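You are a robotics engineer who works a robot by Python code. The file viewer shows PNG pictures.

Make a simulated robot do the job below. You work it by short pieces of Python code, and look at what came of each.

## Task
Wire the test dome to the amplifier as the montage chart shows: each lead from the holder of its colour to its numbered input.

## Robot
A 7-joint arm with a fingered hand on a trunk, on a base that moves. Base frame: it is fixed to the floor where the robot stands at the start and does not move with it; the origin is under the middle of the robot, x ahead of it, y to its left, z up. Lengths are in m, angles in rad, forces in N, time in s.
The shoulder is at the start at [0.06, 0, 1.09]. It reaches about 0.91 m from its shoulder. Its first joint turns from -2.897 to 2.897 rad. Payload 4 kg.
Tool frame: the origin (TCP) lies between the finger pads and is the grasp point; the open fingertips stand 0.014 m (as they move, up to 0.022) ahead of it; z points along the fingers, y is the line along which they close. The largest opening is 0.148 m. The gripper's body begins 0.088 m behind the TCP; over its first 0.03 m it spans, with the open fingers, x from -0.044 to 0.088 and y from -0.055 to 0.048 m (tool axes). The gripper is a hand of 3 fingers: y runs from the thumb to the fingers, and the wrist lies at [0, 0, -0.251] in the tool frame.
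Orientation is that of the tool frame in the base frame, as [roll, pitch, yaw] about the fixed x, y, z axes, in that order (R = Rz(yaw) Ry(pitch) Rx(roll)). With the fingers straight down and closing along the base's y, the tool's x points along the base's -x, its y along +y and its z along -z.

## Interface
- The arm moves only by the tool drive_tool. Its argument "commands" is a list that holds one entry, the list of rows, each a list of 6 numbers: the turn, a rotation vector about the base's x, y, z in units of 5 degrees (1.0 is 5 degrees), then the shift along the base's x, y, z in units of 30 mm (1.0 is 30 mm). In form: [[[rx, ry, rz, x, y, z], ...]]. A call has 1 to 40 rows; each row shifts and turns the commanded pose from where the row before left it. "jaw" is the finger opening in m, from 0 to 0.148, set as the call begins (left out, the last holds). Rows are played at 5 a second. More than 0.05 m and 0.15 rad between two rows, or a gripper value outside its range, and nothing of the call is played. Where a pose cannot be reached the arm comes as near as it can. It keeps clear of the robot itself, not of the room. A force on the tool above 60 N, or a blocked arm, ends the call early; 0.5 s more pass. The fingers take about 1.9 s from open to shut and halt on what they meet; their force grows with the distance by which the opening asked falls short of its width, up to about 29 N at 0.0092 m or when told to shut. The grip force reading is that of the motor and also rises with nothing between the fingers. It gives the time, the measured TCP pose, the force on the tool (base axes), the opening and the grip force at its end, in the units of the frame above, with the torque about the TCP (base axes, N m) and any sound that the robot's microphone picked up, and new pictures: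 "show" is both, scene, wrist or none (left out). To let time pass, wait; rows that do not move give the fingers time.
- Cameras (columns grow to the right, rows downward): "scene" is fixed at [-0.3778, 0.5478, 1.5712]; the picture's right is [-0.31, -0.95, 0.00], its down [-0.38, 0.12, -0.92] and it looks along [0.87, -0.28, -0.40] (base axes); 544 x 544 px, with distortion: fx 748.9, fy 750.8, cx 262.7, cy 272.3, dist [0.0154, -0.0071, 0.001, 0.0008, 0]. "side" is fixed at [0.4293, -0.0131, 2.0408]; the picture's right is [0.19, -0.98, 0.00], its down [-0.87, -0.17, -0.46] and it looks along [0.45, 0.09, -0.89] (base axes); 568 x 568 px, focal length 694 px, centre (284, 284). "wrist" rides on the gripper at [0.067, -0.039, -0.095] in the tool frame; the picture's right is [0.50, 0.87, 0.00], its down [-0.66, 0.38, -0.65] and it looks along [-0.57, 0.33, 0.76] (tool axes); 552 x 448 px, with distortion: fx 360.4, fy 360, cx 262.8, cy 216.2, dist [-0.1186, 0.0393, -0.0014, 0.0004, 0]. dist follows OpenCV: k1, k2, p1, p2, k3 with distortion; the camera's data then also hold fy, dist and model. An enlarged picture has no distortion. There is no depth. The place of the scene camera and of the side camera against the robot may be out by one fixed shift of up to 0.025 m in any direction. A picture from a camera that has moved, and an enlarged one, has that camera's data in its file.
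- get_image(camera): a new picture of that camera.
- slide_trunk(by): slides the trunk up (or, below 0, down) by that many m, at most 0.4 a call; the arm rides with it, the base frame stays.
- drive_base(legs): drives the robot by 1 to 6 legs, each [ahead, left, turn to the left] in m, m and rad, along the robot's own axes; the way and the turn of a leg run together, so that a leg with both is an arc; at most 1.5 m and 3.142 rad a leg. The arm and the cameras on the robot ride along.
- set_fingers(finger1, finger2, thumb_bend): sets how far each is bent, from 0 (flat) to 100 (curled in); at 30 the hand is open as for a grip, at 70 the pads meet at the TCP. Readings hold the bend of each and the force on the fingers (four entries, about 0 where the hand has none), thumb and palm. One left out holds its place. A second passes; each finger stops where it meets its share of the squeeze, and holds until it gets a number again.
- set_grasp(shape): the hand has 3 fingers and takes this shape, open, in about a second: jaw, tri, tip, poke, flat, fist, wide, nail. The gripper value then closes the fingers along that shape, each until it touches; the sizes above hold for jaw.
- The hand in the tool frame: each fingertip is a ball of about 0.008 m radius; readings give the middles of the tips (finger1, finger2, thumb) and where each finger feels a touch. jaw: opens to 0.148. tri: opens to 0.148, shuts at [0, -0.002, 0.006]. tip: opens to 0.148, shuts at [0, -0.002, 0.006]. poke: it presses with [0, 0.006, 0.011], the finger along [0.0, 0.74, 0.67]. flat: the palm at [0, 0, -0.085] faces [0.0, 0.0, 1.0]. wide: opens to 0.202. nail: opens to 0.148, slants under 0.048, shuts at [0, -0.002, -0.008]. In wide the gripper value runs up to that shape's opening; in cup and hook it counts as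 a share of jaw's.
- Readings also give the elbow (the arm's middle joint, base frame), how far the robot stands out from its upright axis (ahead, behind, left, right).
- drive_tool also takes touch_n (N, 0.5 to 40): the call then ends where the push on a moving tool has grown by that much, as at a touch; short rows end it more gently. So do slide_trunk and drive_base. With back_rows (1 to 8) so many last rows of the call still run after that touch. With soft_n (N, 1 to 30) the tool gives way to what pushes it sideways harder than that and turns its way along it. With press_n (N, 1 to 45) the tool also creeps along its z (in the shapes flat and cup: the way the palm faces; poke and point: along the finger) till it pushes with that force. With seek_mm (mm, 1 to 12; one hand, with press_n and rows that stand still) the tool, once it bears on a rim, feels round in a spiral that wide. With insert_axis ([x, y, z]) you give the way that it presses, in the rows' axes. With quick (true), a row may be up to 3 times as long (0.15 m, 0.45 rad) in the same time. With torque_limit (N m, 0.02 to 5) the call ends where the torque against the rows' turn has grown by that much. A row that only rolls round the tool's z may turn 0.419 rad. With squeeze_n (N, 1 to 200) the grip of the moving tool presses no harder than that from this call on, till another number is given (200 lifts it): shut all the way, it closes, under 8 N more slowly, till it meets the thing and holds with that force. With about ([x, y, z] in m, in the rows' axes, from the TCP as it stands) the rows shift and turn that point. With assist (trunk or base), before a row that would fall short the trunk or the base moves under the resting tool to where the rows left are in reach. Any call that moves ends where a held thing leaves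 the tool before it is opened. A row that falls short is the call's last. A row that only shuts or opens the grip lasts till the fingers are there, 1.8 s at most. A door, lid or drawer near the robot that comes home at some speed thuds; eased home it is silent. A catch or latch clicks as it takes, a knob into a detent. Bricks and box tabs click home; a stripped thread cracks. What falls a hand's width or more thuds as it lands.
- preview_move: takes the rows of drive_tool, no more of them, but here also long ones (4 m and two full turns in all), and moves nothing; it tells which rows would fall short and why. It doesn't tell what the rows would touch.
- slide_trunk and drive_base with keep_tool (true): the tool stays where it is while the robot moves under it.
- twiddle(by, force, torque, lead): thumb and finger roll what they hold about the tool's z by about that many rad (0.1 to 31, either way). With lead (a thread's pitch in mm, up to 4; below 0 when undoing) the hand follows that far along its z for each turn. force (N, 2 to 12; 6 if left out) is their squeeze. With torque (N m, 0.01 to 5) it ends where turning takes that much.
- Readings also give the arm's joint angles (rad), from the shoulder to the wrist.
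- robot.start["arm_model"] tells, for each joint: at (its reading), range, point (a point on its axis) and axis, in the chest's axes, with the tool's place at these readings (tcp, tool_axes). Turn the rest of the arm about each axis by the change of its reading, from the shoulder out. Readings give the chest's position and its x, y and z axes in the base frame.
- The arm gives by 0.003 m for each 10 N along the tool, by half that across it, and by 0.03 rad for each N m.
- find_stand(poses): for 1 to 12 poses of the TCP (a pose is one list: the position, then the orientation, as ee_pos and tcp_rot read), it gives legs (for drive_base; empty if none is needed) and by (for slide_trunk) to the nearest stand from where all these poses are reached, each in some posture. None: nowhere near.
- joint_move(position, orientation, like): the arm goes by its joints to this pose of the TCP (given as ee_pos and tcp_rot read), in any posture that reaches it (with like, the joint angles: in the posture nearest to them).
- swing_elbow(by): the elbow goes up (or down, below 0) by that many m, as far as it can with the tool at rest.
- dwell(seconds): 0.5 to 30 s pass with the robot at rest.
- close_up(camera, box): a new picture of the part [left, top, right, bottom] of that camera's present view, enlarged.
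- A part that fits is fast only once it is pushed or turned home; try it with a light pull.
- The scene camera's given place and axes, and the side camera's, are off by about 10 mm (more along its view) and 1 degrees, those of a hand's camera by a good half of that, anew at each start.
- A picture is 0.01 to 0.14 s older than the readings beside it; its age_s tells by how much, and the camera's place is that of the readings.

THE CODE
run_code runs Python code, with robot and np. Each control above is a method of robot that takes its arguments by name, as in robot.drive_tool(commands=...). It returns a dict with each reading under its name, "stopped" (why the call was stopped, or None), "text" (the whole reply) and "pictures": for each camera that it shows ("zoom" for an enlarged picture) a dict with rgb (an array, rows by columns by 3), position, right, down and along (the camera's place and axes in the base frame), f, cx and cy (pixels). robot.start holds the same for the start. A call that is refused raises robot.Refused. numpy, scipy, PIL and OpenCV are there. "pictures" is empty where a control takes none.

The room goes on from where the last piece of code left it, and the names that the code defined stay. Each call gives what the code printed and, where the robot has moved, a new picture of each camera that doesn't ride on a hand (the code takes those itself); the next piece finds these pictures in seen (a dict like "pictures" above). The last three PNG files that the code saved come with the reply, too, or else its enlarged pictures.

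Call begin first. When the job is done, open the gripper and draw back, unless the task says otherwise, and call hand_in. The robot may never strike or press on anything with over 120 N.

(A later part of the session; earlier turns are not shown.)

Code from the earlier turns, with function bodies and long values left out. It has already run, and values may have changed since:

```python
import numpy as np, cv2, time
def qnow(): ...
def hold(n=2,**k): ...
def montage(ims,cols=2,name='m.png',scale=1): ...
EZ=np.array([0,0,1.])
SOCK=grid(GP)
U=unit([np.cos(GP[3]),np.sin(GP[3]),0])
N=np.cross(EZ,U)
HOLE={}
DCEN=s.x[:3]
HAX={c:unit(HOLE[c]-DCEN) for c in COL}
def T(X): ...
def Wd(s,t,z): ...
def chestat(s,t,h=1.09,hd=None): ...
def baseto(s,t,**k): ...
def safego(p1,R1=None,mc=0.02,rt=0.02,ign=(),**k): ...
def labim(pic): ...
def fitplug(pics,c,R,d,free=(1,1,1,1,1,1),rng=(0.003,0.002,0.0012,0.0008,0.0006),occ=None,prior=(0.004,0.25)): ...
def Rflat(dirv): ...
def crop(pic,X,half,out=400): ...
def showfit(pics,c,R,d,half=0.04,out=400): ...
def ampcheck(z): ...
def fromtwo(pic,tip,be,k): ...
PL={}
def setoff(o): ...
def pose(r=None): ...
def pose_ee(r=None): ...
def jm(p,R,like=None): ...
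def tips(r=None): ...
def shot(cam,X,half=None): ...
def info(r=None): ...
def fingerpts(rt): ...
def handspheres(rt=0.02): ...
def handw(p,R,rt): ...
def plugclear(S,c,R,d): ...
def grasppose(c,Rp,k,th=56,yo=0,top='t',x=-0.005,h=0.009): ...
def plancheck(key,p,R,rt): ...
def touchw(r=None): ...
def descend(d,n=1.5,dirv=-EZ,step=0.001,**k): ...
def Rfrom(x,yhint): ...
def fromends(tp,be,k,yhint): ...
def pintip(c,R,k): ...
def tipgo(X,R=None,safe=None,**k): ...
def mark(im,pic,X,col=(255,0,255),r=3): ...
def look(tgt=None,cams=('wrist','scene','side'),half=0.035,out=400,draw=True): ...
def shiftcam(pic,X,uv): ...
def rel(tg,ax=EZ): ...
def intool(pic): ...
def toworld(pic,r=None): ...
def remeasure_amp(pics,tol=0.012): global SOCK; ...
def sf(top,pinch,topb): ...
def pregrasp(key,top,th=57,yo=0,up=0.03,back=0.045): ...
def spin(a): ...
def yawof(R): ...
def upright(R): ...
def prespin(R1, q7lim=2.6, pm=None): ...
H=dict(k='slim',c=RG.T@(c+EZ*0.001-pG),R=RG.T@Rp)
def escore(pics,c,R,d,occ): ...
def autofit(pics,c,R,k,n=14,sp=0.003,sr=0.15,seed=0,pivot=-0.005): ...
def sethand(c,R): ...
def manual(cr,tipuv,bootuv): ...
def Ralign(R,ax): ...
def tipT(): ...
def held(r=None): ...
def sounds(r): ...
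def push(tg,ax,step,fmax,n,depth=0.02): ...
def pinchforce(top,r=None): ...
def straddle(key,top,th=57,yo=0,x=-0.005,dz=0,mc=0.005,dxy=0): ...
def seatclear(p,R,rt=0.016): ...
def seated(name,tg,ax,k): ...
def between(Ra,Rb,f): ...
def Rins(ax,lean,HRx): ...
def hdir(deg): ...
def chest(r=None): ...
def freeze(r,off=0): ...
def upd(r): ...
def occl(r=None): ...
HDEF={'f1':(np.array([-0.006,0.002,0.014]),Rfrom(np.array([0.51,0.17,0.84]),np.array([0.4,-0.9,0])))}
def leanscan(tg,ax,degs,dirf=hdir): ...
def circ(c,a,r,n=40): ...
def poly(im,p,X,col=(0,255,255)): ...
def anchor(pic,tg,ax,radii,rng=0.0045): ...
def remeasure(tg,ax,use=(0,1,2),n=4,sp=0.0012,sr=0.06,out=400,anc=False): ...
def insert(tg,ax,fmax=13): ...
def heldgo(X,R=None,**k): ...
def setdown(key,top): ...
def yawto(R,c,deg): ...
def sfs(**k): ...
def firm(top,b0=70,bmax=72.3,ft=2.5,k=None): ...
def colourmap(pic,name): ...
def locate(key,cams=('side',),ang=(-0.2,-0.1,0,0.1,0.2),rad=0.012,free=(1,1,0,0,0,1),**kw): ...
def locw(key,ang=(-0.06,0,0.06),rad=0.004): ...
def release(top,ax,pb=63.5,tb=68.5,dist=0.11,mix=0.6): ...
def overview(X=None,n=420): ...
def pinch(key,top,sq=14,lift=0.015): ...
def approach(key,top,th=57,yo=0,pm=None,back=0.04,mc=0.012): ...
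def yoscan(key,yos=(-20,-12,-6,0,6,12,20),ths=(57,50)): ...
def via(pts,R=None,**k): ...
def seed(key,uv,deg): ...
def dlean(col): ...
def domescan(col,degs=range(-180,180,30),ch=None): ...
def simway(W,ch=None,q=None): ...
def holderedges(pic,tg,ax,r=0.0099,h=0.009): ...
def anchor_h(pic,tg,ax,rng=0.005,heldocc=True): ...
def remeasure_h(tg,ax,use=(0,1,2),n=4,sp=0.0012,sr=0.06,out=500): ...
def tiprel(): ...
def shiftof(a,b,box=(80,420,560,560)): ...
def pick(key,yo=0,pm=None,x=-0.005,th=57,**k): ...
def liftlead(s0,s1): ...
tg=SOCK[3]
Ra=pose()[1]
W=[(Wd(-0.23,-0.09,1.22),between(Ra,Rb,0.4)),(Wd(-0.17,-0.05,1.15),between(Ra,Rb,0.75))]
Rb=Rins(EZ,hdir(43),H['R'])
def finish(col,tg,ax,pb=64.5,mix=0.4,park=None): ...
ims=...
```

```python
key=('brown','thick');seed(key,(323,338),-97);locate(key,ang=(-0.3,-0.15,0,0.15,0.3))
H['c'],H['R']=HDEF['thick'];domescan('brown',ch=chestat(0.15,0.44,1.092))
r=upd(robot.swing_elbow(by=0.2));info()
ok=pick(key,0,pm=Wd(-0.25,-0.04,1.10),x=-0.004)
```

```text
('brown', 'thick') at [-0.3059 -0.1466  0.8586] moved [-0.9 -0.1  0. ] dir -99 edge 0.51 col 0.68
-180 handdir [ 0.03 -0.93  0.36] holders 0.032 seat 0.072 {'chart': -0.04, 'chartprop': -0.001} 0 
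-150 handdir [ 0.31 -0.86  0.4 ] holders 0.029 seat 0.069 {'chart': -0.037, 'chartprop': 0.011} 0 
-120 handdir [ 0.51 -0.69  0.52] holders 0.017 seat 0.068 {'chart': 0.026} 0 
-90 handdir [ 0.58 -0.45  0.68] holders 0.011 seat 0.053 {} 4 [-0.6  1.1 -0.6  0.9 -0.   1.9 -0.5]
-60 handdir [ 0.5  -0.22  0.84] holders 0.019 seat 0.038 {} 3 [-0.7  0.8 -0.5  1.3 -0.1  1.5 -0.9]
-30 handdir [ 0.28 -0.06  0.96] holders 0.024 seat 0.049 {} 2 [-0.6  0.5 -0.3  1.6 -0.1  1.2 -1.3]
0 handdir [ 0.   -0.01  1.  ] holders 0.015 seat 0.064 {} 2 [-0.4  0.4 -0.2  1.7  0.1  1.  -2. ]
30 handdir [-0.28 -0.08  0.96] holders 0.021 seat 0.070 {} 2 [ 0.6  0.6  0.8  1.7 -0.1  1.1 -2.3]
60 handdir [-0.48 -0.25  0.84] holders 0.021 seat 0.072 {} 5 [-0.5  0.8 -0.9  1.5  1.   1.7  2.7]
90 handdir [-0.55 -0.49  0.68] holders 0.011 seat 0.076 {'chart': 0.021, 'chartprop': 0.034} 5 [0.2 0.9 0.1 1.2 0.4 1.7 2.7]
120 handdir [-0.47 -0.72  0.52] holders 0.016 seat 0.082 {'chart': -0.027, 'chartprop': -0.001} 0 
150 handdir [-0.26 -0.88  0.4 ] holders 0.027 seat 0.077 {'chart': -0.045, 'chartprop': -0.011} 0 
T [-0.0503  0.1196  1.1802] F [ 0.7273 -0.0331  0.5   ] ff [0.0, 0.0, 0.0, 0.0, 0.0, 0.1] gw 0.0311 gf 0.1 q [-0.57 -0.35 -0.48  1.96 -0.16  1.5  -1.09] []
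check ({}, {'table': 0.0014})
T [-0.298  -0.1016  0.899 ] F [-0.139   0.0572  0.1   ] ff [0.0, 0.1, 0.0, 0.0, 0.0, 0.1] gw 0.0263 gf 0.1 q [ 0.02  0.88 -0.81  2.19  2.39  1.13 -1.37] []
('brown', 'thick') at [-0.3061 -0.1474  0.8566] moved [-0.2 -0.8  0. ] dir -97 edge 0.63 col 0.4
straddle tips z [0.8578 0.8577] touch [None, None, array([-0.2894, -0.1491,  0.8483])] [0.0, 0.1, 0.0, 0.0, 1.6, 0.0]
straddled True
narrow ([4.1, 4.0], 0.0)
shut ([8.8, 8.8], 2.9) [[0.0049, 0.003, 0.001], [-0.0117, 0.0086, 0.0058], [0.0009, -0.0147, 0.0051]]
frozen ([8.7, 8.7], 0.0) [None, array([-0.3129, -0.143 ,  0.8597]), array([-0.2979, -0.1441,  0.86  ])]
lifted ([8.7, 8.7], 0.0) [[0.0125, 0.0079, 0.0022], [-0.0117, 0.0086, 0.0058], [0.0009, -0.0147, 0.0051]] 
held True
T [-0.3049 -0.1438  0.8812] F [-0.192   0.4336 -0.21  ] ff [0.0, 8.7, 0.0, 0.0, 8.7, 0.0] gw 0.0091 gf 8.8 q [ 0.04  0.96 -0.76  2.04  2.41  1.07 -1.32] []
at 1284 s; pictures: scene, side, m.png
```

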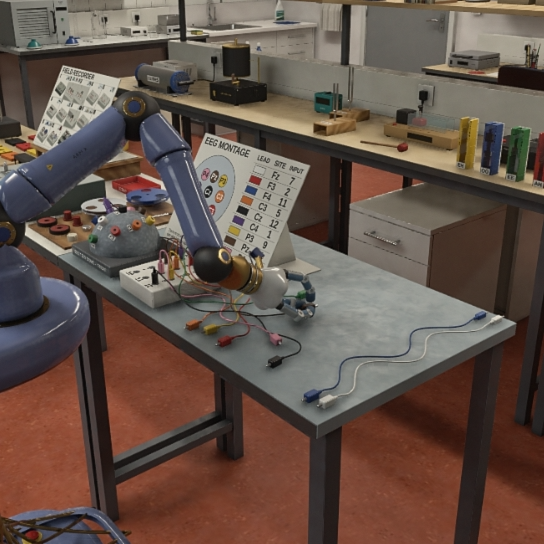

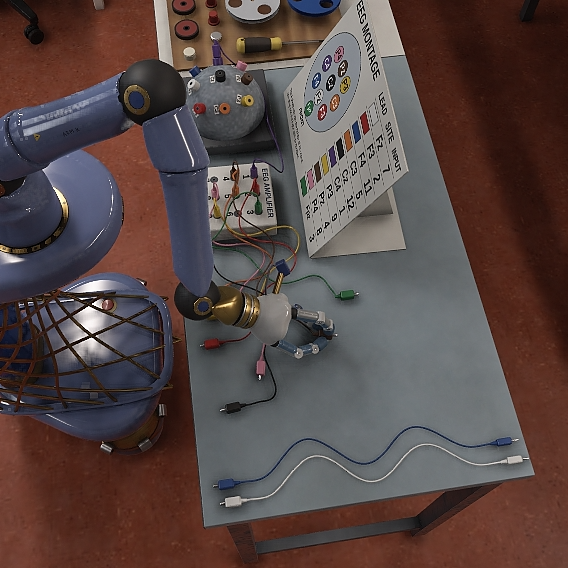

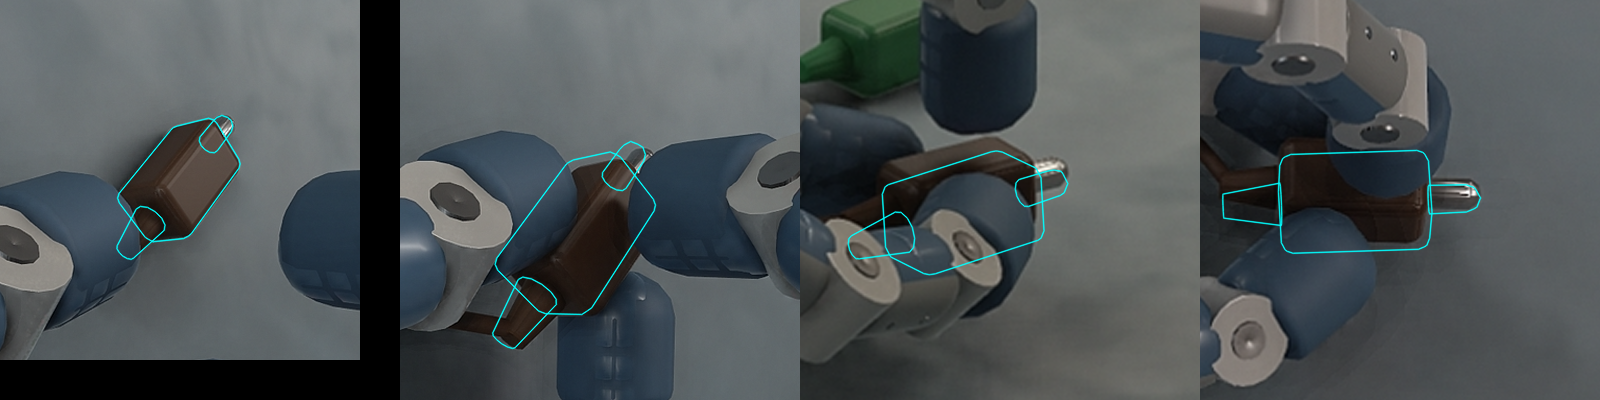

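```python
def run(W,step=0.02,mc=0.015):
    for p,R in W:
        r=safego(p,R,step=step,mc=mc);assert not r['stopped']
col='brown';tg=HOLE[col];ax=HAX[col];Ra=pose()[1];Rb=Rins(ax,dlean(col)(-45),H['R']);Rm=Rins(EZ,hdir(-80),H['R'])
safego(pose()[0]+EZ*0.06,mc=0.003,step=0.015)
run([(Wd(-0.27,-0.12,1.02),Ra),(Wd(-0.25,-0.11,1.06),between(Ra,Rm,0.3)),(Wd(-0.23,-0.10,1.09),between(Ra,Rm,0.55))]);info()
Ra=pose()[1]
run([(Wd(-0.16,-0.07,1.19),between(Ra,Rb,0.15)),(Wd(-0.04,-0.06,1.26),between(Ra,Rb,0.3))]);info()
r=baseto(0.15,0.44);hold(1);print(T(chest()[0]))
Ra=pose()[1]
W=[(Wd(0.17,-0.13,1.18),between(Ra,Rb,0.4)),(Wd(0.21,-0.15,1.06),between(Ra,Rb,0.8)),(tg+ax*0.05-Rb@tipT(),Rb)]
simway(W);run(W,step=0.015);hold(2);info()
ims=remeasure(tg,ax,n=10,sp=0.003,sr=0.12);print(tiprel())
montage(ims+overview(DCEN+EZ*0.06-U*0.07,n=400),3)
```

```text
T [-0.2314 -0.0994  1.0898] F [-0.4428 -0.0623  0.    ] ff [0.0, 8.7, 0.0, 0.0, 8.6, 0.0] gw 0.009 gf 9.3 q [-0.35  0.68 -1.2   1.44  0.66  1.32  0.19] []
T [-0.0401 -0.0611  1.2606] F [-0.5039  1.013   0.5   ] ff [0.0, 8.7, 0.1, 0.0, 8.7, 0.0] gw 0.0091 gf 8.7 q [-0.64  0.51 -1.16  0.99  0.38  1.9  -0.01] []
[0.1474 0.4403 1.0935]
[ 0.17 -0.13  1.18] e 0.000 [-0.46  0.79 -0.92  0.72  0.39  1.94 -0.55] {}
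[ 0.21 -0.15  1.06] e 0.000 [-0.6   0.9  -0.8   0.93  0.25  1.66 -1.08] {}
[ 0.24 -0.11  1.04] e 0.000 [-0.79  0.78 -0.77  1.24  0.12  1.49 -1.3 ] {}
T [ 0.2413 -0.1048  1.0396] F [-0.2808  0.3263 -0.14  ] ff [0.0, 8.8, 0.0, 0.1, 8.7, 0.0] gw 0.0091 gf 8.7 q [-0.78  0.77 -0.74  1.24  0.1   1.49 -1.28] []
hand c [-0.0045 -0.0019  0.0112] x [0.4806 0.2591 0.8378] alpha 33.1
fit (0.71, 0.91) rel (array([  1.6, -27.2,  43.1]), 50.9, 1.6)
[[  3.1  -0.7  21.3]
 [ -6.3 -12.9   3.6]
 [ -5.9  13.8   2.3]]
at 1303 s; pictures: scene, side, m.png
```

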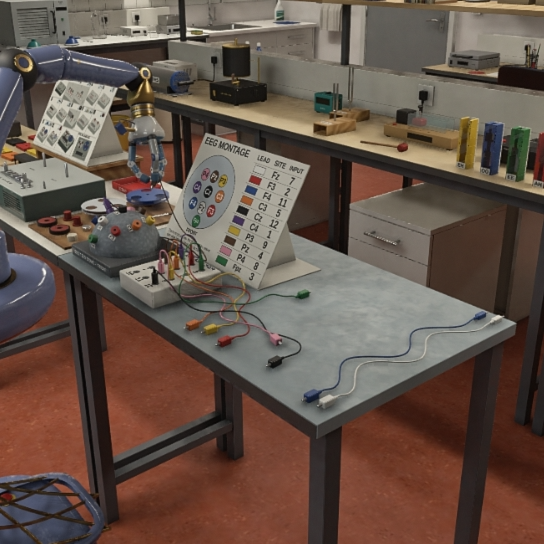

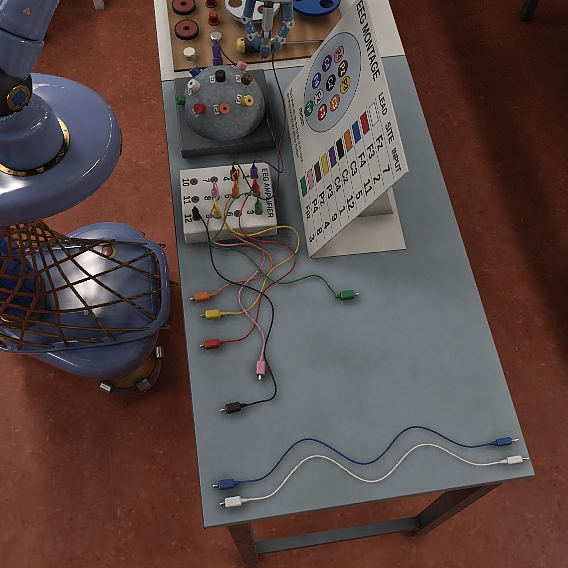

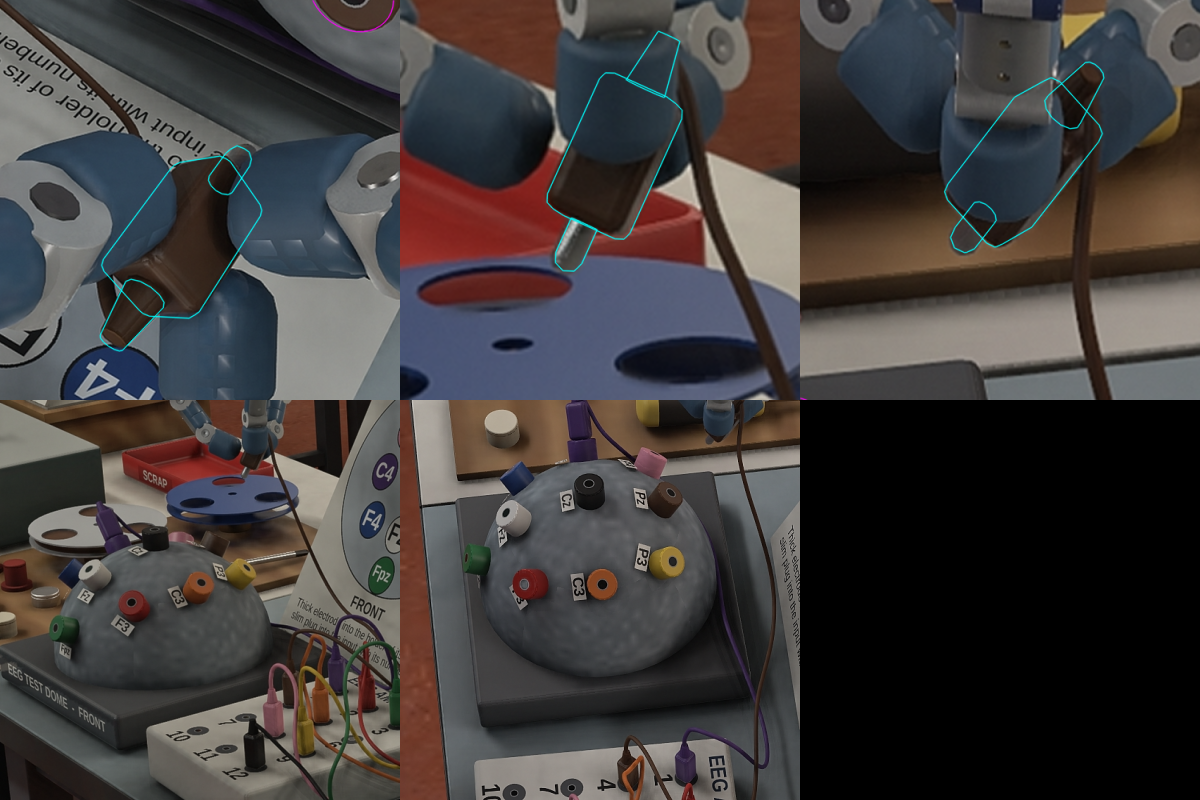

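```python
def latof(tg,ax):
    d=pintip(*held(),H['k'])-tg;return np.linalg.norm(d-ax*(d@ax))*1000
def align_h(tg,ax,d=0.009,**k):
    tipgo(tg+ax*d,Ralign(pose()[1],ax),fix=1,step=0.005,touch_n=4);hold(2)
    ims=remeasure_h(tg,ax,**k);return ims
ims=align_h(tg,ax);montage(ims,3);info()
```

```text
anchor [([-0.3, 0.0], 0.77, 124), ([-0.3, 0.6], 0.58, 62), ([0.0, 0.5], 0.8, 129)]
hand c [-0.004  -0.0013  0.0117] x [0.4721 0.2634 0.8413] alpha 32.7
use [0, 1, 2] fit (0.66, 0.94) rel (array([ 0.2, -5.4,  6.9]), 8.8, 0.7) lat [ 0.  -0.4 -0.3]
T [ 0.2394 -0.084   1.004 ] F [ 0.1199 -0.1141 -0.24  ] ff [0.0, 8.6, 0.1, 0.0, 8.6, 0.0] gw 0.0091 gf 8.6 q [-0.83  0.77 -0.76  1.38  0.12  1.4  -1.27] []
at 1306 s; pictures: scene, side, m.png
```

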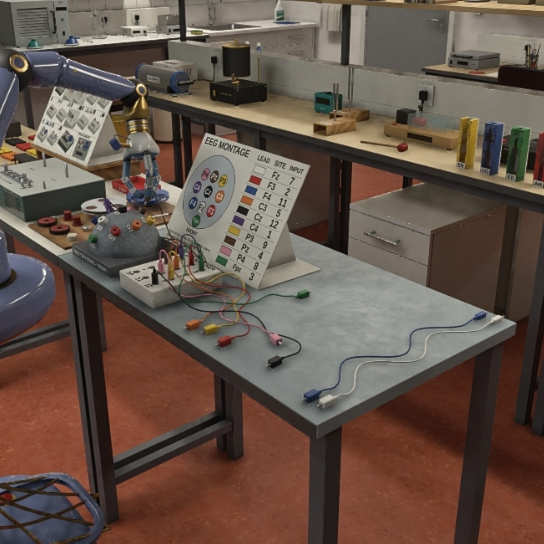

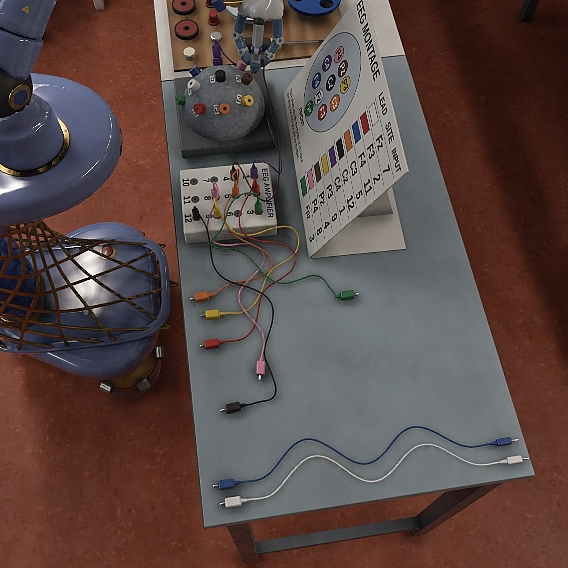

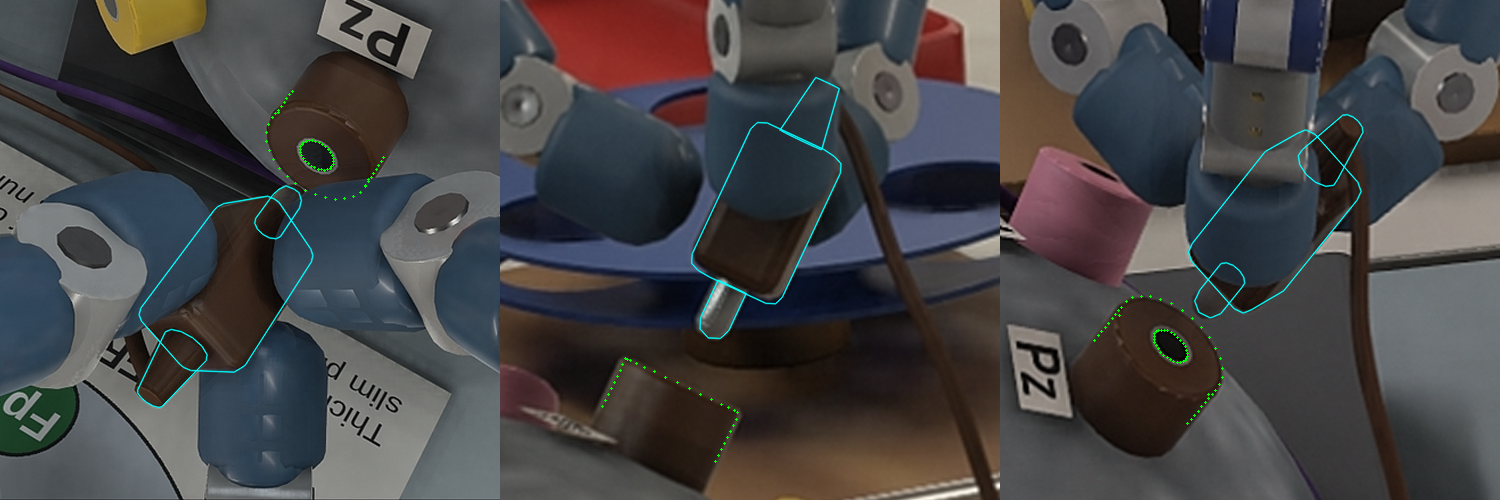

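```python
ok,ims=finish(col,tg,ax,pb=64,mix=0.6,park=Wd(0.2,0.10,1.2));montage(ims,3)
```

```text
(array([-0.1, -1.6,  2.5]), 2.9, 0.4)
(array([0.6, 0.9, 0.4]), -0.2, 0.3) Fax 0.1 lat 1.2 0.0 9.1 8.6  
(array([-0.5,  0.4, -1.9]), -1.8, 0.2) Fax 2.0 lat 0.8 0.1 9.0 9.3  
(array([-0.9,  1. , -2.4]), -2.6, 0.1) Fax 3.0 lat 1.0 0.0 9.5 9.3  
(array([ 0.1,  1.7, -3.9]), -4.1, 0.0) Fax 4.0 lat 0.5 0.1 9.5 9.7  
(array([ 0.6,  3.5, -5. ]), -6.0, 0.1) Fax 5.8 lat 1.4 0.0 9.6 10.1  
(array([-0.8,  4.5, -6.5]), -7.9, 0.1) Fax 5.0 lat 0.4 0.0 10.3 10.0  
(array([-0. ,  5.5, -8.2]), -9.8, 0.1) Fax 7.0 lat 0.3 0.1 10.3 10.1 snap 
snap True
T [ 0.2392 -0.0735  0.9887] F [ 0.3714 -3.922   5.8   ] ff [0.1, 10.3, 0.0, 0.0, 10.1, 0.0] gw 0.0092 gf 10.2 q [-0.84  0.77 -0.74  1.43  0.12  1.36 -1.26] [('heard', 'snap')]
opened [ 0.3786 -0.4435  0.4   ] [0.1, 0.0, 0.0, 0.0, 0.0, 0.0]
up None [-0.2526  0.1903  0.3   ] 
up None [-1.0448 -0.5987  0.1   ] 
released True
ik err 0.0031617679594128124
at 1325 s; pictures: scene, side, m.png
```

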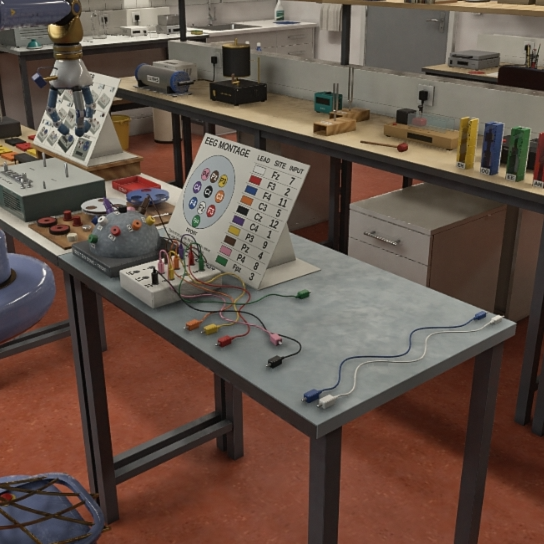

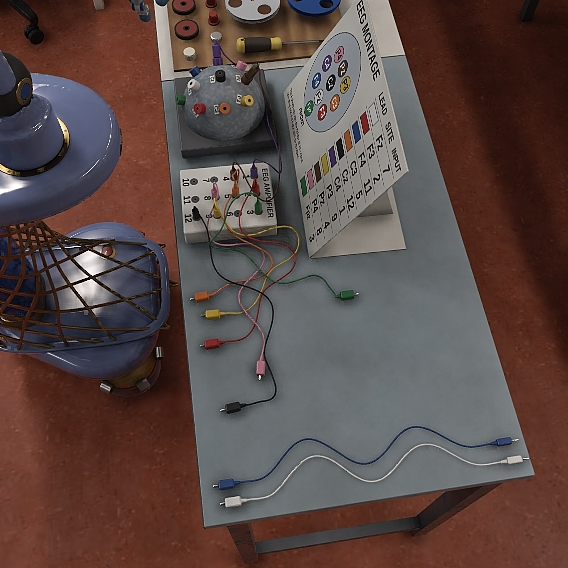

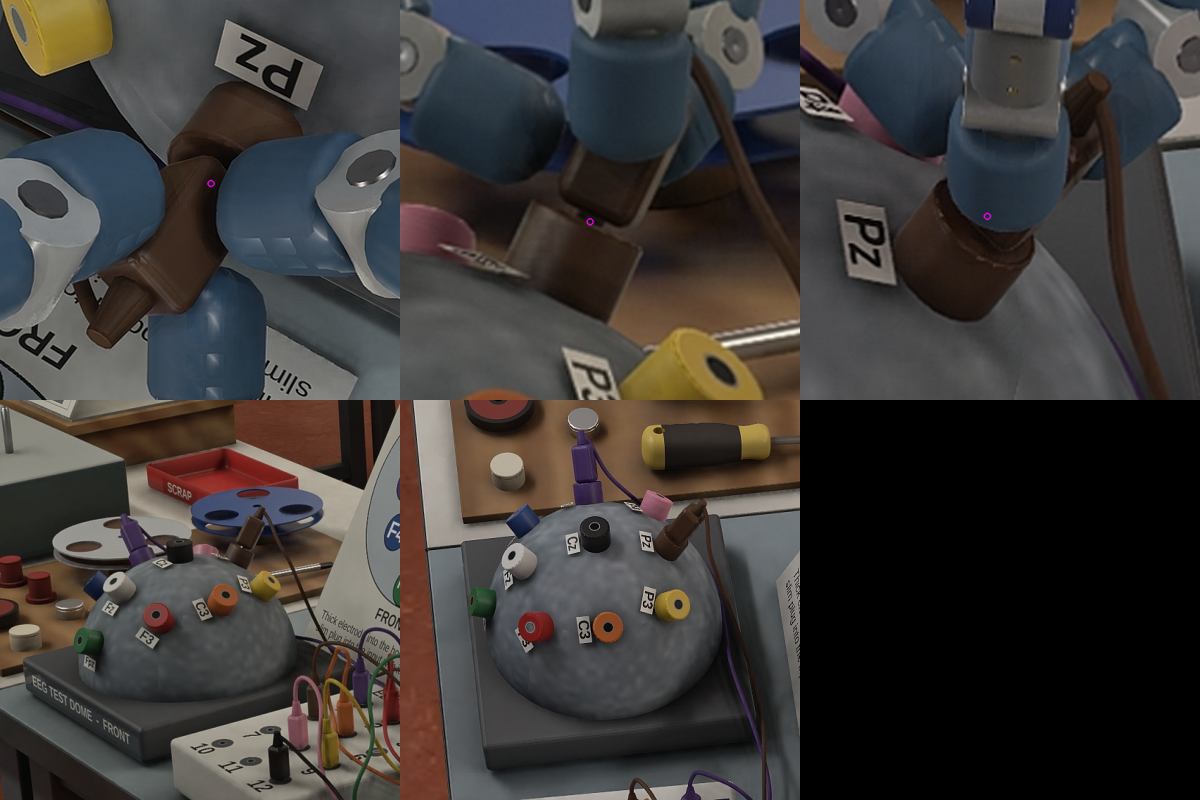

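```python
a=crop(shot('scene',HOLE['brown'],45),HOLE['brown'],0.02,450);b=crop(shot('side',HOLE['purple'],45),HOLE['purple'],0.02,450);c=crop(shot('scene',SOCK[2],45),SOCK[2],0.02,450)
montage([np.clip(x['rgb']*1.6,0,255).astype(np.uint8) for x in (a,b,c)],3)
r=baseto(-0.40,0.44);hold(1);print(T(chest()[0]))
key=('blue','slim');locate(key);locate(('white','slim'))
yoscan(key,yos=(-30,-24,-18,-12,-6,0),ths=(57,))
```

```text
[-0.4149  0.4438  1.0931]
('blue', 'slim') at [-0.5307 -0.4267  0.8571] moved [-0.2 -0.   0. ] dir -88 edge 0.68 col 0.85
('white', 'slim') at [-0.5632 -0.4359  0.8571] moved [0. 0. 0.] dir -87 edge 0.68 col 0.78
57 [(-30, {'white': 0.008}), (-24, {'white': 0.0063}), (-18, {'white': 0.0045}), (-12, {'white': 0.0024}), (-6, {'white': 0.0001}), (0, {'white': -0.0026})]
at 1330 s; pictures: scene, side, m.png
```

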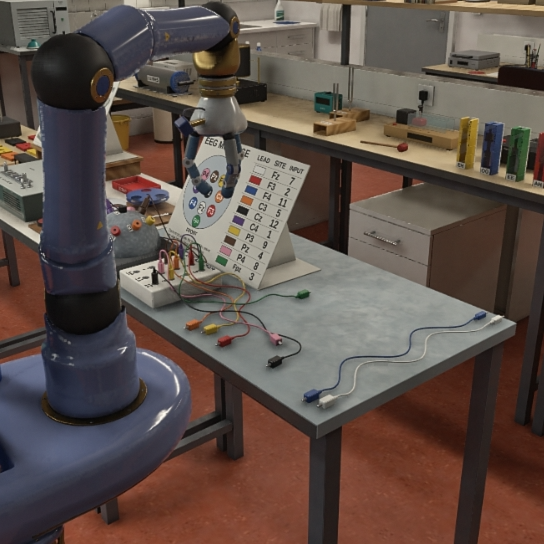

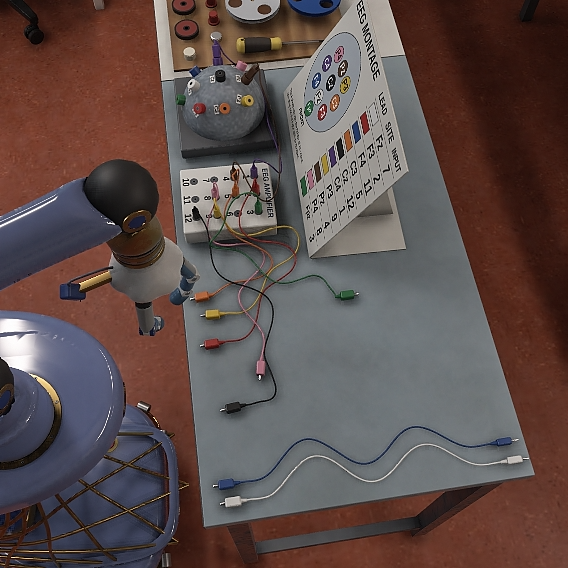

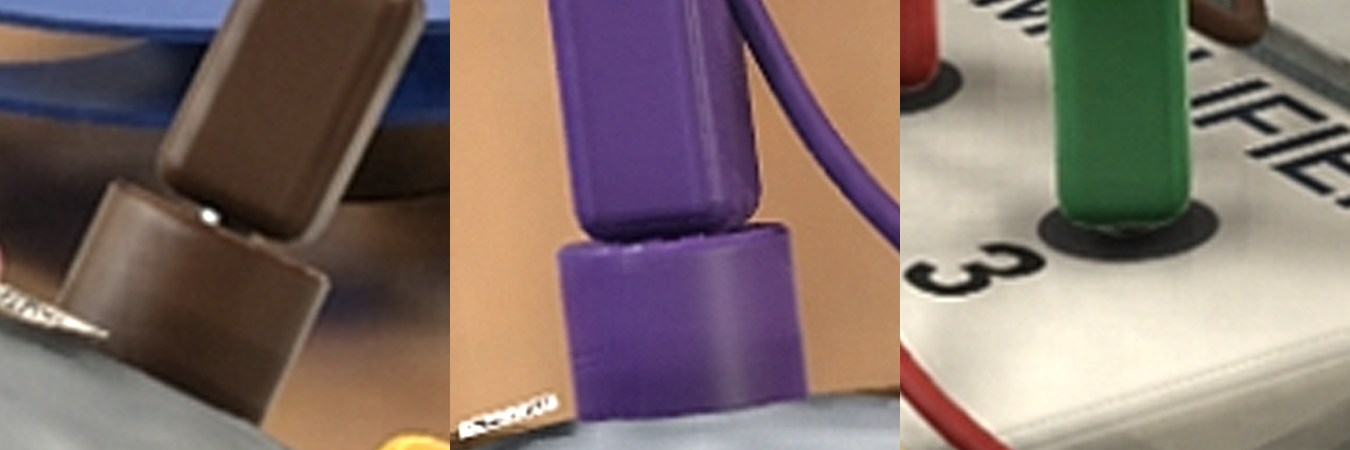

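```python
safego(Wd(-0.45,-0.1,1.15));r=upd(robot.swing_elbow(by=0.2));info()
ok=pick(key,-17,pm=Wd(-0.47,-0.2,1.06),x=-0.005)
```

```text
T [-0.4484 -0.099   1.1501] F [-0.5695 -0.1253 -0.1   ] ff [0.0, 0.0, 0.1, 0.0, 0.1, 0.0] gw 0.0312 gf 0.1 q [-0.26  0.41 -0.45  1.28  0.17  1.5  -1.58] []
check ({('white', 'slim'): np.float64(0.0041)}, {'table': 0.0007})
T [-0.5309 -0.382   0.9   ] F [-0.0786  0.2057 -0.28  ] ff [0.0, 0.0, 0.0, 0.1, 0.0, 0.0] gw 0.0234 gf 0.0 q [ 0.22  1.04  0.2   1.31  0.76 -0.29  0.23] []
('blue', 'slim') at [-0.5313 -0.4278  0.8551] moved [-0.5 -1.1  0. ] dir -87 edge 0.72 col 0.66
straddle tips z [0.8582 0.8592] touch [None, None, array([-0.5175, -0.4301,  0.8493])] [0.0, 0.1, 0.1, 0.1, 1.2, 0.0]
straddled True
narrow ([2.6, 2.7], 0.0)
shut ([8.6, 9.0], 1.8) [[0.0043, 0.0021, 0.0006], [-0.0103, 0.008, 0.0046], [0.0001, -0.0137, 0.0051]]
frozen ([8.8, 9.9], 0.1) [None, array([-0.5381, -0.421 ,  0.8613]), array([-0.5258, -0.4246,  0.8598])]
lifted ([8.9, 9.0], 0.0) [[0.0096, 0.0044, 0.0044], [-0.0103, 0.008, 0.0046], [0.0001, -0.0137, 0.0051]] 
held True
T [-0.5304 -0.4228  0.8814] F [-0.1707  0.0256 -0.22  ] ff [0.0, 8.9, 0.0, 0.1, 9.0, 0.0] gw 0.0053 gf 9.4 q [ 0.06  1.19 -0.05  1.03  1.05 -0.12  0.12] []
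at 1359 s; pictures: scene, side, m.png
```

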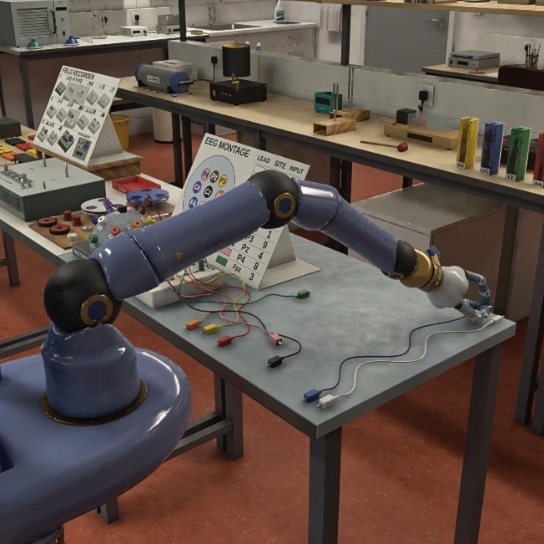

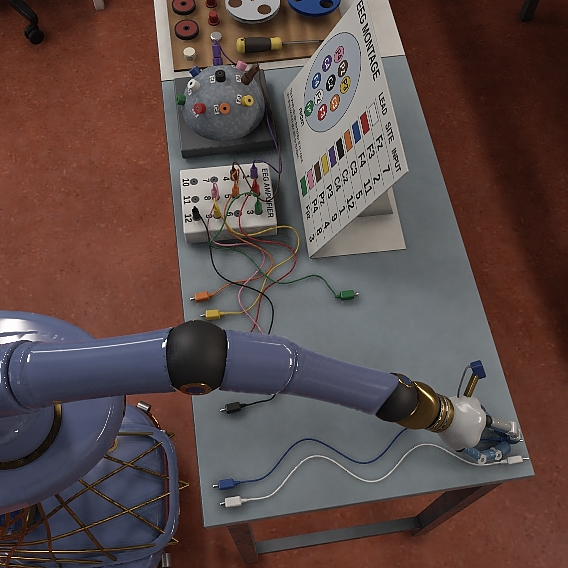

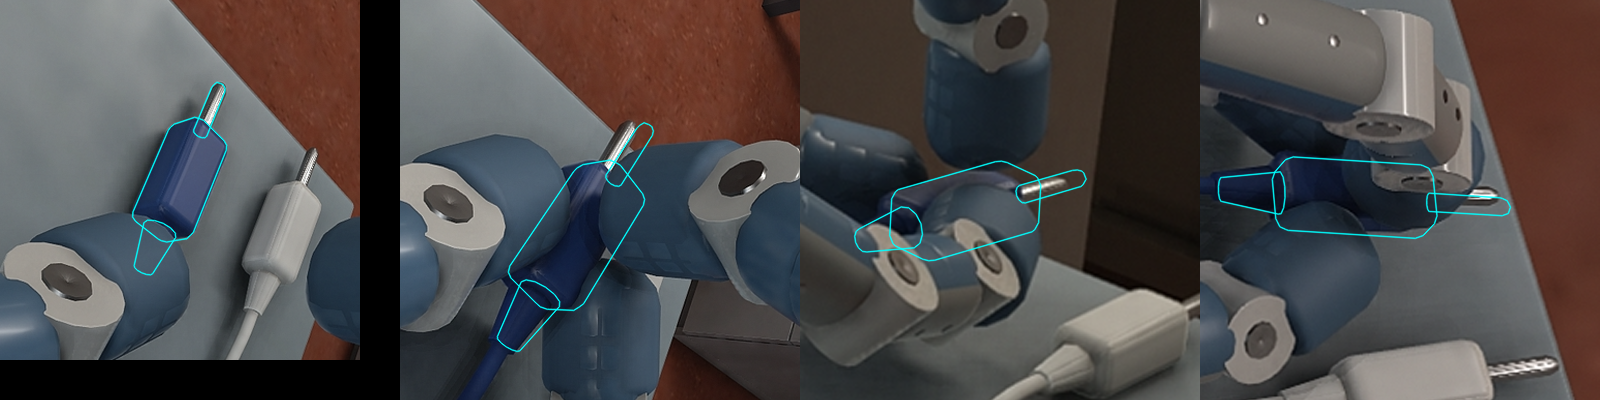

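```python
liftlead(-0.531,-0.5445)
via([(-0.32,-0.22,1.425)],step=0.01);hold(2);info()
if abs(qnow()[2])>1.0: r=upd(robot.swing_elbow(by=0.3));info()
hold(4)
via([(-0.32,-0.215,1.385)],step=0.004);via([(-0.30,-0.17,1.36),(-0.27,-0.12,1.32)],step=0.008);info()
```

```text
ik err 0.017390798324007813
ik err 0.012648224846923179
T [-0.5269 -0.0206  1.4254] F [-0.0124  0.1202 -0.34  ] ff [0.0, 8.9, 0.1, 0.1, 8.9, 0.0] gw 0.0054 gf 9.2 q [-1.38  0.64 -2.52  1.59  1.08  1.31  0.33] []
T [-0.318  -0.2188  1.4239] F [ 0.0542  0.1928 -0.55  ] ff [0.1, 9.0, 0.0, 0.1, 8.9, 0.1] gw 0.0054 gf 8.4 q [-0.94  0.83 -2.    0.84  1.15  1.32  1.05] []
T [-0.3177 -0.2186  1.426 ] F [0.3812 0.8214 0.8   ] ff [0.1, 8.8, 0.0, 0.0, 8.9, 0.0] gw 0.0054 gf 9.3 q [-0.77  0.38 -0.71  0.83 -0.15  1.09  1.5 ] []
T [-0.2704 -0.1201  1.3204] F [ 0.0942 -0.348  -1.1   ] ff [0.0, 8.9, 0.0, 0.1, 8.9, 0.0] gw 0.0054 gf 8.7 q [-1.31 -0.   -0.71  1.6  -0.87  0.96  2.19] []
at 1394 s; pictures: scene, side
```

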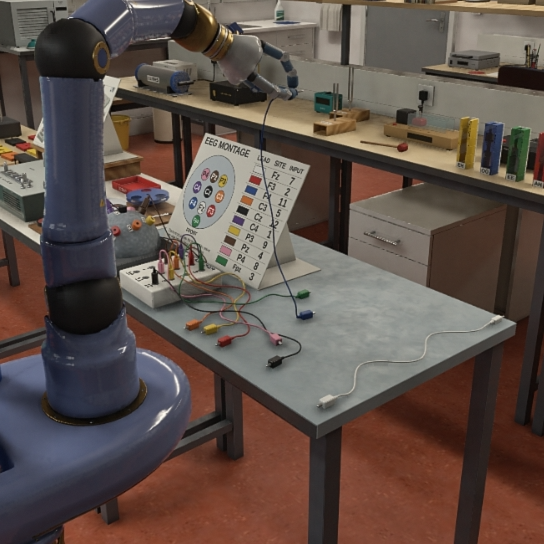

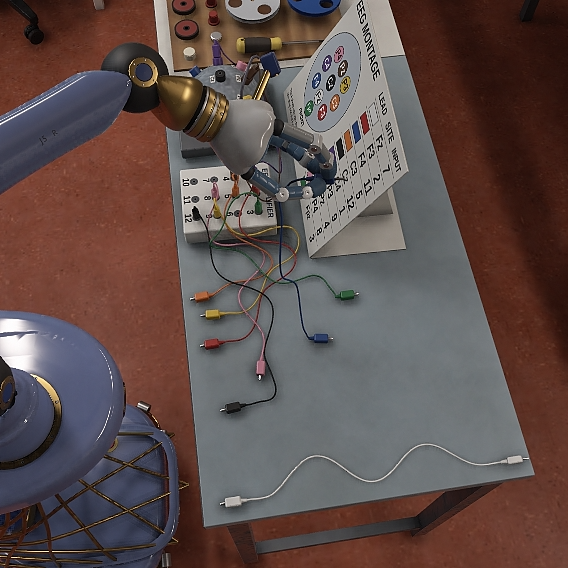

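```python
tg=SOCK[10];H['c'],H['R']=np.array([-0.0035,-0.0018,0.0105]),Rfrom(np.array([0.55,0.27,0.79]),HDEF['f1'][1][:,1]);HDEF['f1']=(H['c'].copy(),H['R'].copy())
Ra=pose()[1];Rb=Rins(EZ,hdir(42),H['R'])
run([(Wd(-0.23,-0.08,1.22),between(Ra,Rb,0.4)),(Wd(-0.17,-0.02,1.15),between(Ra,Rb,0.75))],step=0.015)
r=baseto(-0.19,0.44,keep_tool=True);hold(1);r=upd(robot.swing_elbow(by=0.1));info();print(T(chest()[0]))
safego(Wd(-0.1,0.03,1.11),Rb,step=0.015)
tipgo(tg+EZ*0.10-U*0.01+N*0.005,Rb,safe=0.015,step=0.015);hold(2);info()
ims=remeasure(tg,EZ,n=10,sp=0.002,sr=0.08);print(tiprel());leanscan(tg,EZ,[20,30,40,50,60])
montage(ims+overview(n=400),3)
```

```text
T [-0.1726 -0.0209  1.1485] F [0.1266 0.063  0.3   ] ff [0.0, 8.9, 0.1, 0.0, 8.9, 0.0] gw 0.0054 gf 8.7 q [-1.16 -0.22 -0.71  2.07 -0.74  1.02  0.16] []
[-0.1925  0.4397  1.0922]
T [-0.0032  0.0763  1.0283] F [-0.4391  0.2001 -0.13  ] ff [0.0, 8.8, 0.1, 0.1, 9.0, 0.1] gw 0.0054 gf 8.7 q [-1.38  0.2  -0.42  2.12 -0.64  1.09  0.14] []
hand c [-0.0038 -0.0017  0.0085] x [0.5812 0.3506 0.7343] alpha 42.8
fit (0.55, 0.94) rel (array([ -5.3,   7.3, 101.4]), 101.4, 6.1)
[[ 6.9 -0.2 13.6]
 [-3.8 -9.7  1.4]
 [-4.5 12.2  2. ]]
20 seat 0.0054 ik 0.000 [-1.29  0.67 -0.4   1.91 -0.43  1.07  0.31] {'amp': -0.005}
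30 seat 0.0087 ik 0.000 [-1.33  0.62 -0.39  2.02 -0.55  0.97  0.3 ] {'amp': -0.005}
40 seat 0.0125 ik 0.000 [-1.38  0.56 -0.4   2.12 -0.68  0.86  0.3 ] {'amp': -0.005}
50 seat 0.0133 ik 0.000 [-1.42  0.51 -0.41  2.23 -0.84  0.76  0.33] {'amp': -0.005}
60 seat 0.0096 ik 0.000 [-1.45  0.46 -0.43  2.34 -1.04  0.66  0.39] {'amp': -0.005}
at 1410 s; pictures: scene, side, m.png
```

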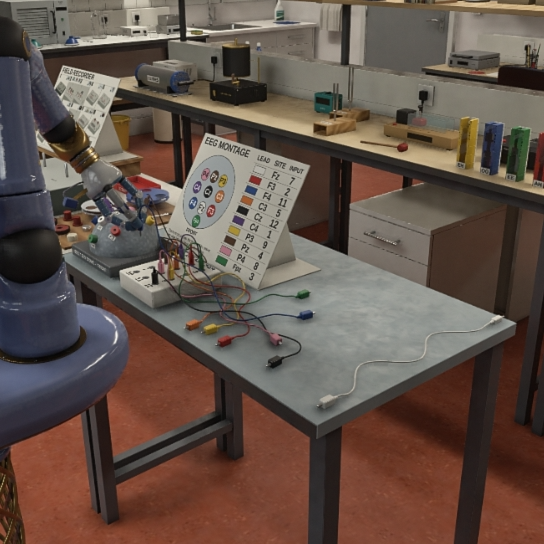

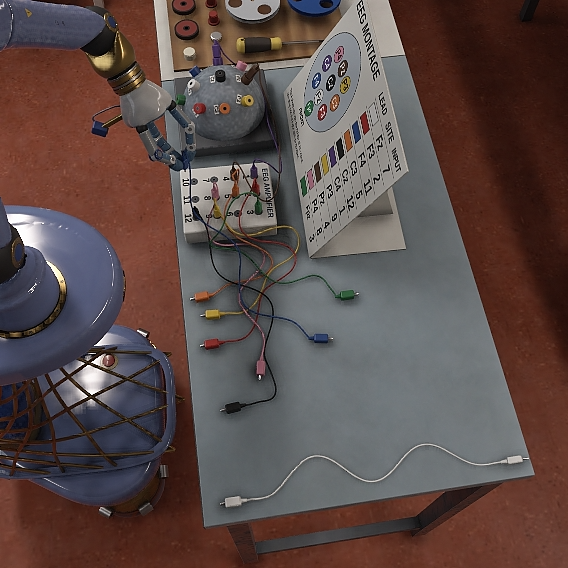

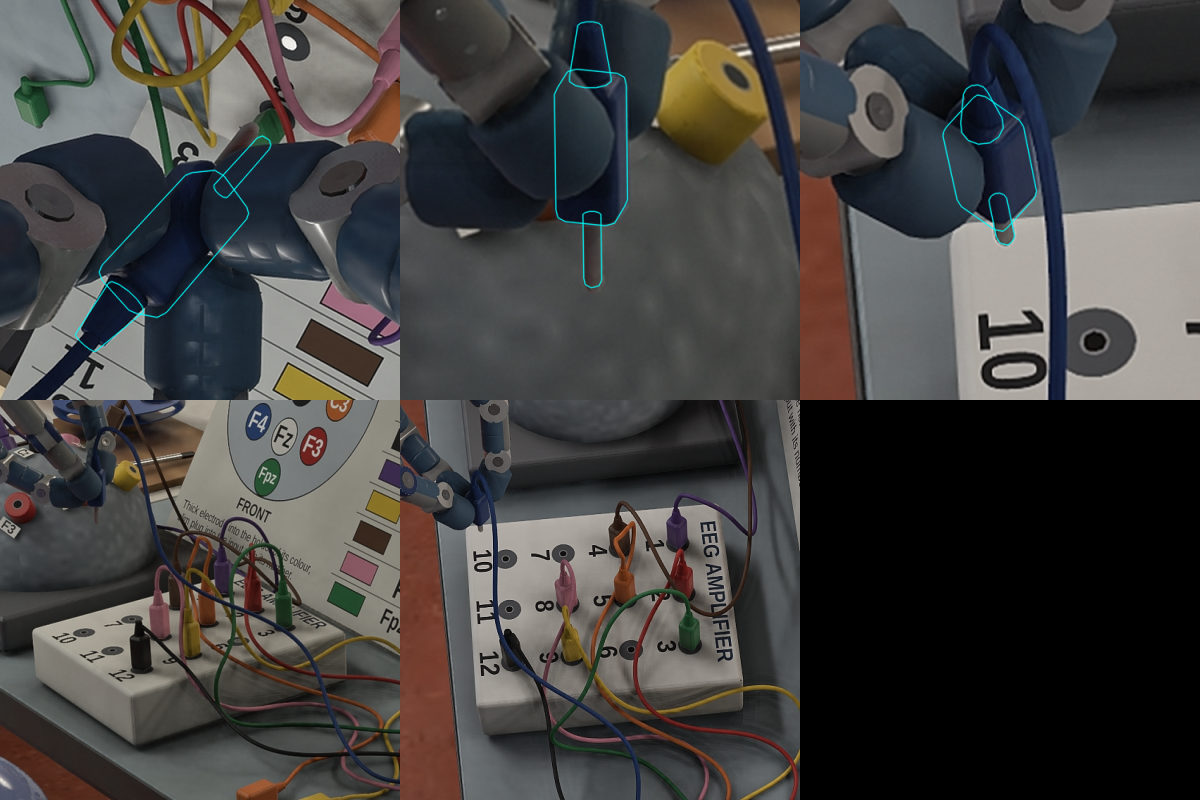

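```python
H['c'],H['R']=H['c']*0.5+HDEF['f1'][0]*0.5,between(H['R'],HDEF['f1'][1],0.5)
Rb=Rins(EZ,hdir(44),H['R'])
tipgo(tg+EZ*0.045+N*0.002,Rb,safe=0.012,step=0.01)
tipgo(tg+EZ*0.010,Rb,fix=1,step=0.004,touch_n=4);hold(2)
ims=remeasure(tg,EZ,n=10,sp=0.002,sr=0.08,anc=True,out=500);montage(ims,3);info();print(tiprel())
```

```text
anchor [([-0.5, -0.9], 1.0, 60), ([0.1, 0.0], 0.99, 60), ([-0.1, -0.1], 0.85, 60)]
hand c [-0.004  -0.002   0.0091] x [0.5933 0.2818 0.754 ] alpha 41.1
fit (0.64, 0.98) rel (array([ 0.1,  1. , 10.9]), 10.9, 2.4)
T [0.0058 0.07   0.9379] F [0.2188 0.3063 0.31  ] ff [0.0, 8.9, 0.1, 0.0, 9.0, 0.1] gw 0.0054 gf 8.9 q [-1.4   0.45 -0.44  2.17 -0.69  0.85  0.24] []
[[ 6.3 -0.1 14.4]
 [-4.7 -9.5  2.5]
 [-3.9 12.3  1.7]]
at 1415 s; pictures: scene, side, m.png
```

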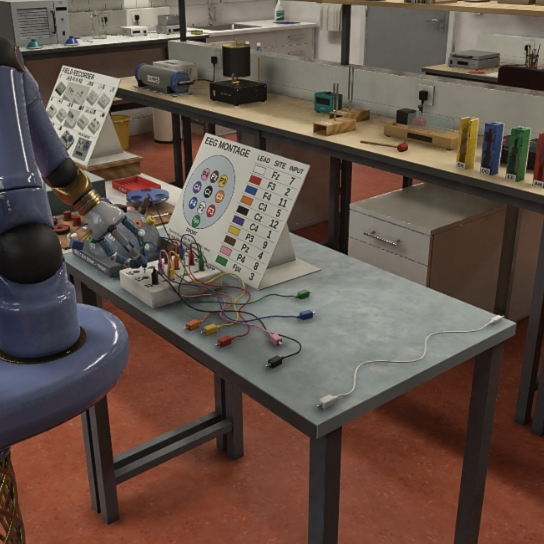

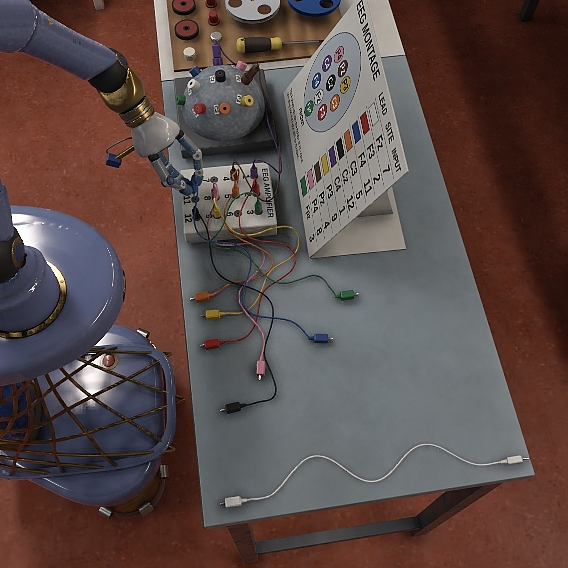

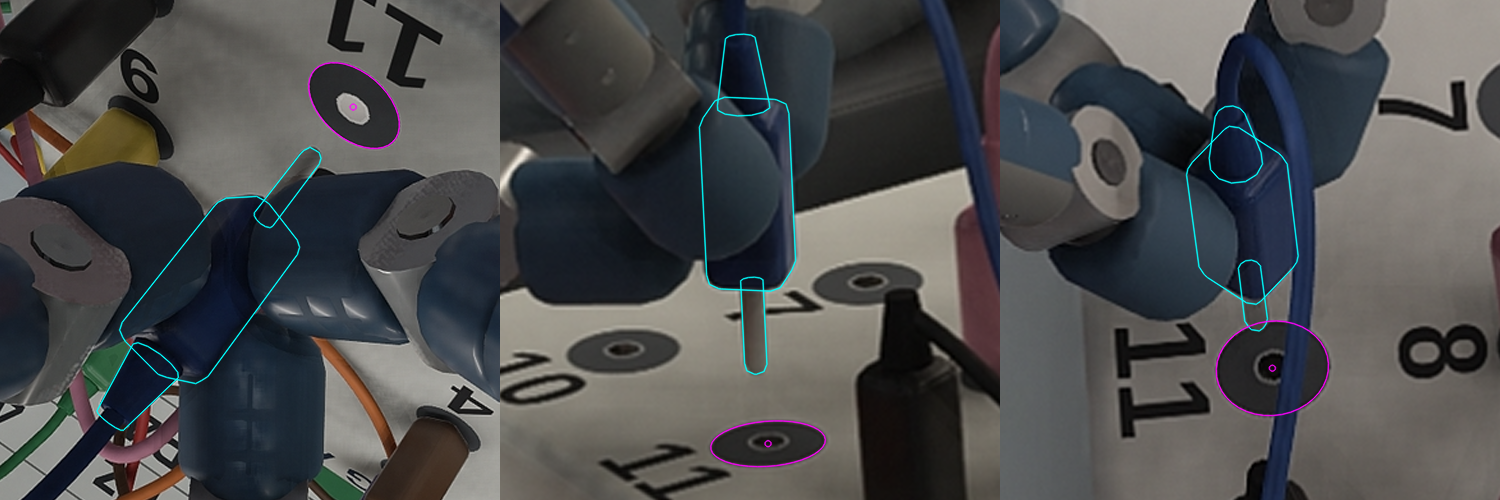

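```python
def seatpic(tg,cam='scene',half=0.02,out=400):
    return np.clip(crop(shot(cam,tg,45),tg+EZ*0.004,half,out)['rgb']*1.7,0,255).astype(np.uint8)
ok=insert(tg,EZ);print('snap',ok);ims=[seatpic(tg)]
if ok:
    push(tg,EZ,0.001,13,2);ims.append(seatpic(tg))
    for i in range(8):
        r=descend(0.0008,8,dirv=EZ);r=hold(2);F=np.array(r['mean force'] if 'mean force' in r else r['wrist_force'])@EZ;print('pull',rel(tg,EZ)[1],round(F,1),r['finger forces'],sounds(r))
        if F<-2.5:break
    ims.append(seatpic(tg))
montage(ims,3)
```

```text
(array([-0.9, -1.2,  2.2]), 2.2, 0.3)
(array([-1.1, -0.8, -0.6]), -0.6, 0.3) Fax -0.1 lat 0.6 0.1 8.9 8.8  
(array([-0.8, -0.1, -2.4]), -2.4, 0.4) Fax 0.7 lat 0.1 0.0 9.1 9.0  
(array([ 0.2, -0.4, -4.8]), -4.8, 0.3) Fax 2.5 lat 1.1 0.1 9.0 9.2  
(array([-0.1, -0.7, -5.5]), -5.5, 0.4) Fax 2.6 lat 1.7 0.0 9.1 9.2  
(array([-0.3, -0.9, -7.9]), -7.9, 0.4) Fax 2.7 lat 0.1 0.0 9.0 9.3  
(array([-0.3, -0.5, -9.6]), -9.6, 0.4) Fax 5.3 lat 0.7 0.0 9.5 9.5  
(array([  0.3,  -0.3, -11.5]), -11.5, 0.4) Fax 7.4 lat 2.0 0.0 9.6 9.7  
(array([  0.4,  -0.3, -12.6]), -12.6, 0.4) Fax 6.9 lat 0.4 0.8 9.8 9.5  
(array([  0.9,   0.1, -14.3]), -14.3, 0.4) Fax 9.2 lat 1.2 3.0 7.8 7.8 snap 
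snap True
(array([ -0.5,   0.2, -14.7]), -14.7, 0.3) Fax 10.4 lat 0.6 4.7 7.9 7.5  
(array([  0. ,   0.1, -12.9]), -12.9, 0.3) Fax 2.2 lat 2.0 1.5 7.1 7.3  stop
pull -12.9 1.9 [2.7, 7.0, 0.0, 0.0, 7.4, 0.1] 
pull -12.9 2.4 [2.7, 7.1, 0.0, 0.0, 7.2, 0.0] 
pull -12.7 -1.2 [1.7, 6.7, 0.1, 0.0, 7.2, 0.0] 
pull -12.2 -2.1 [1.4, 6.7, 0.0, 0.1, 7.4, 0.0] 
pull -11.9 -5.4 [0.0, 6.6, 0.0, 0.1, 7.0, 0.0]
at 1432 s; pictures: scene, side, m.png
```

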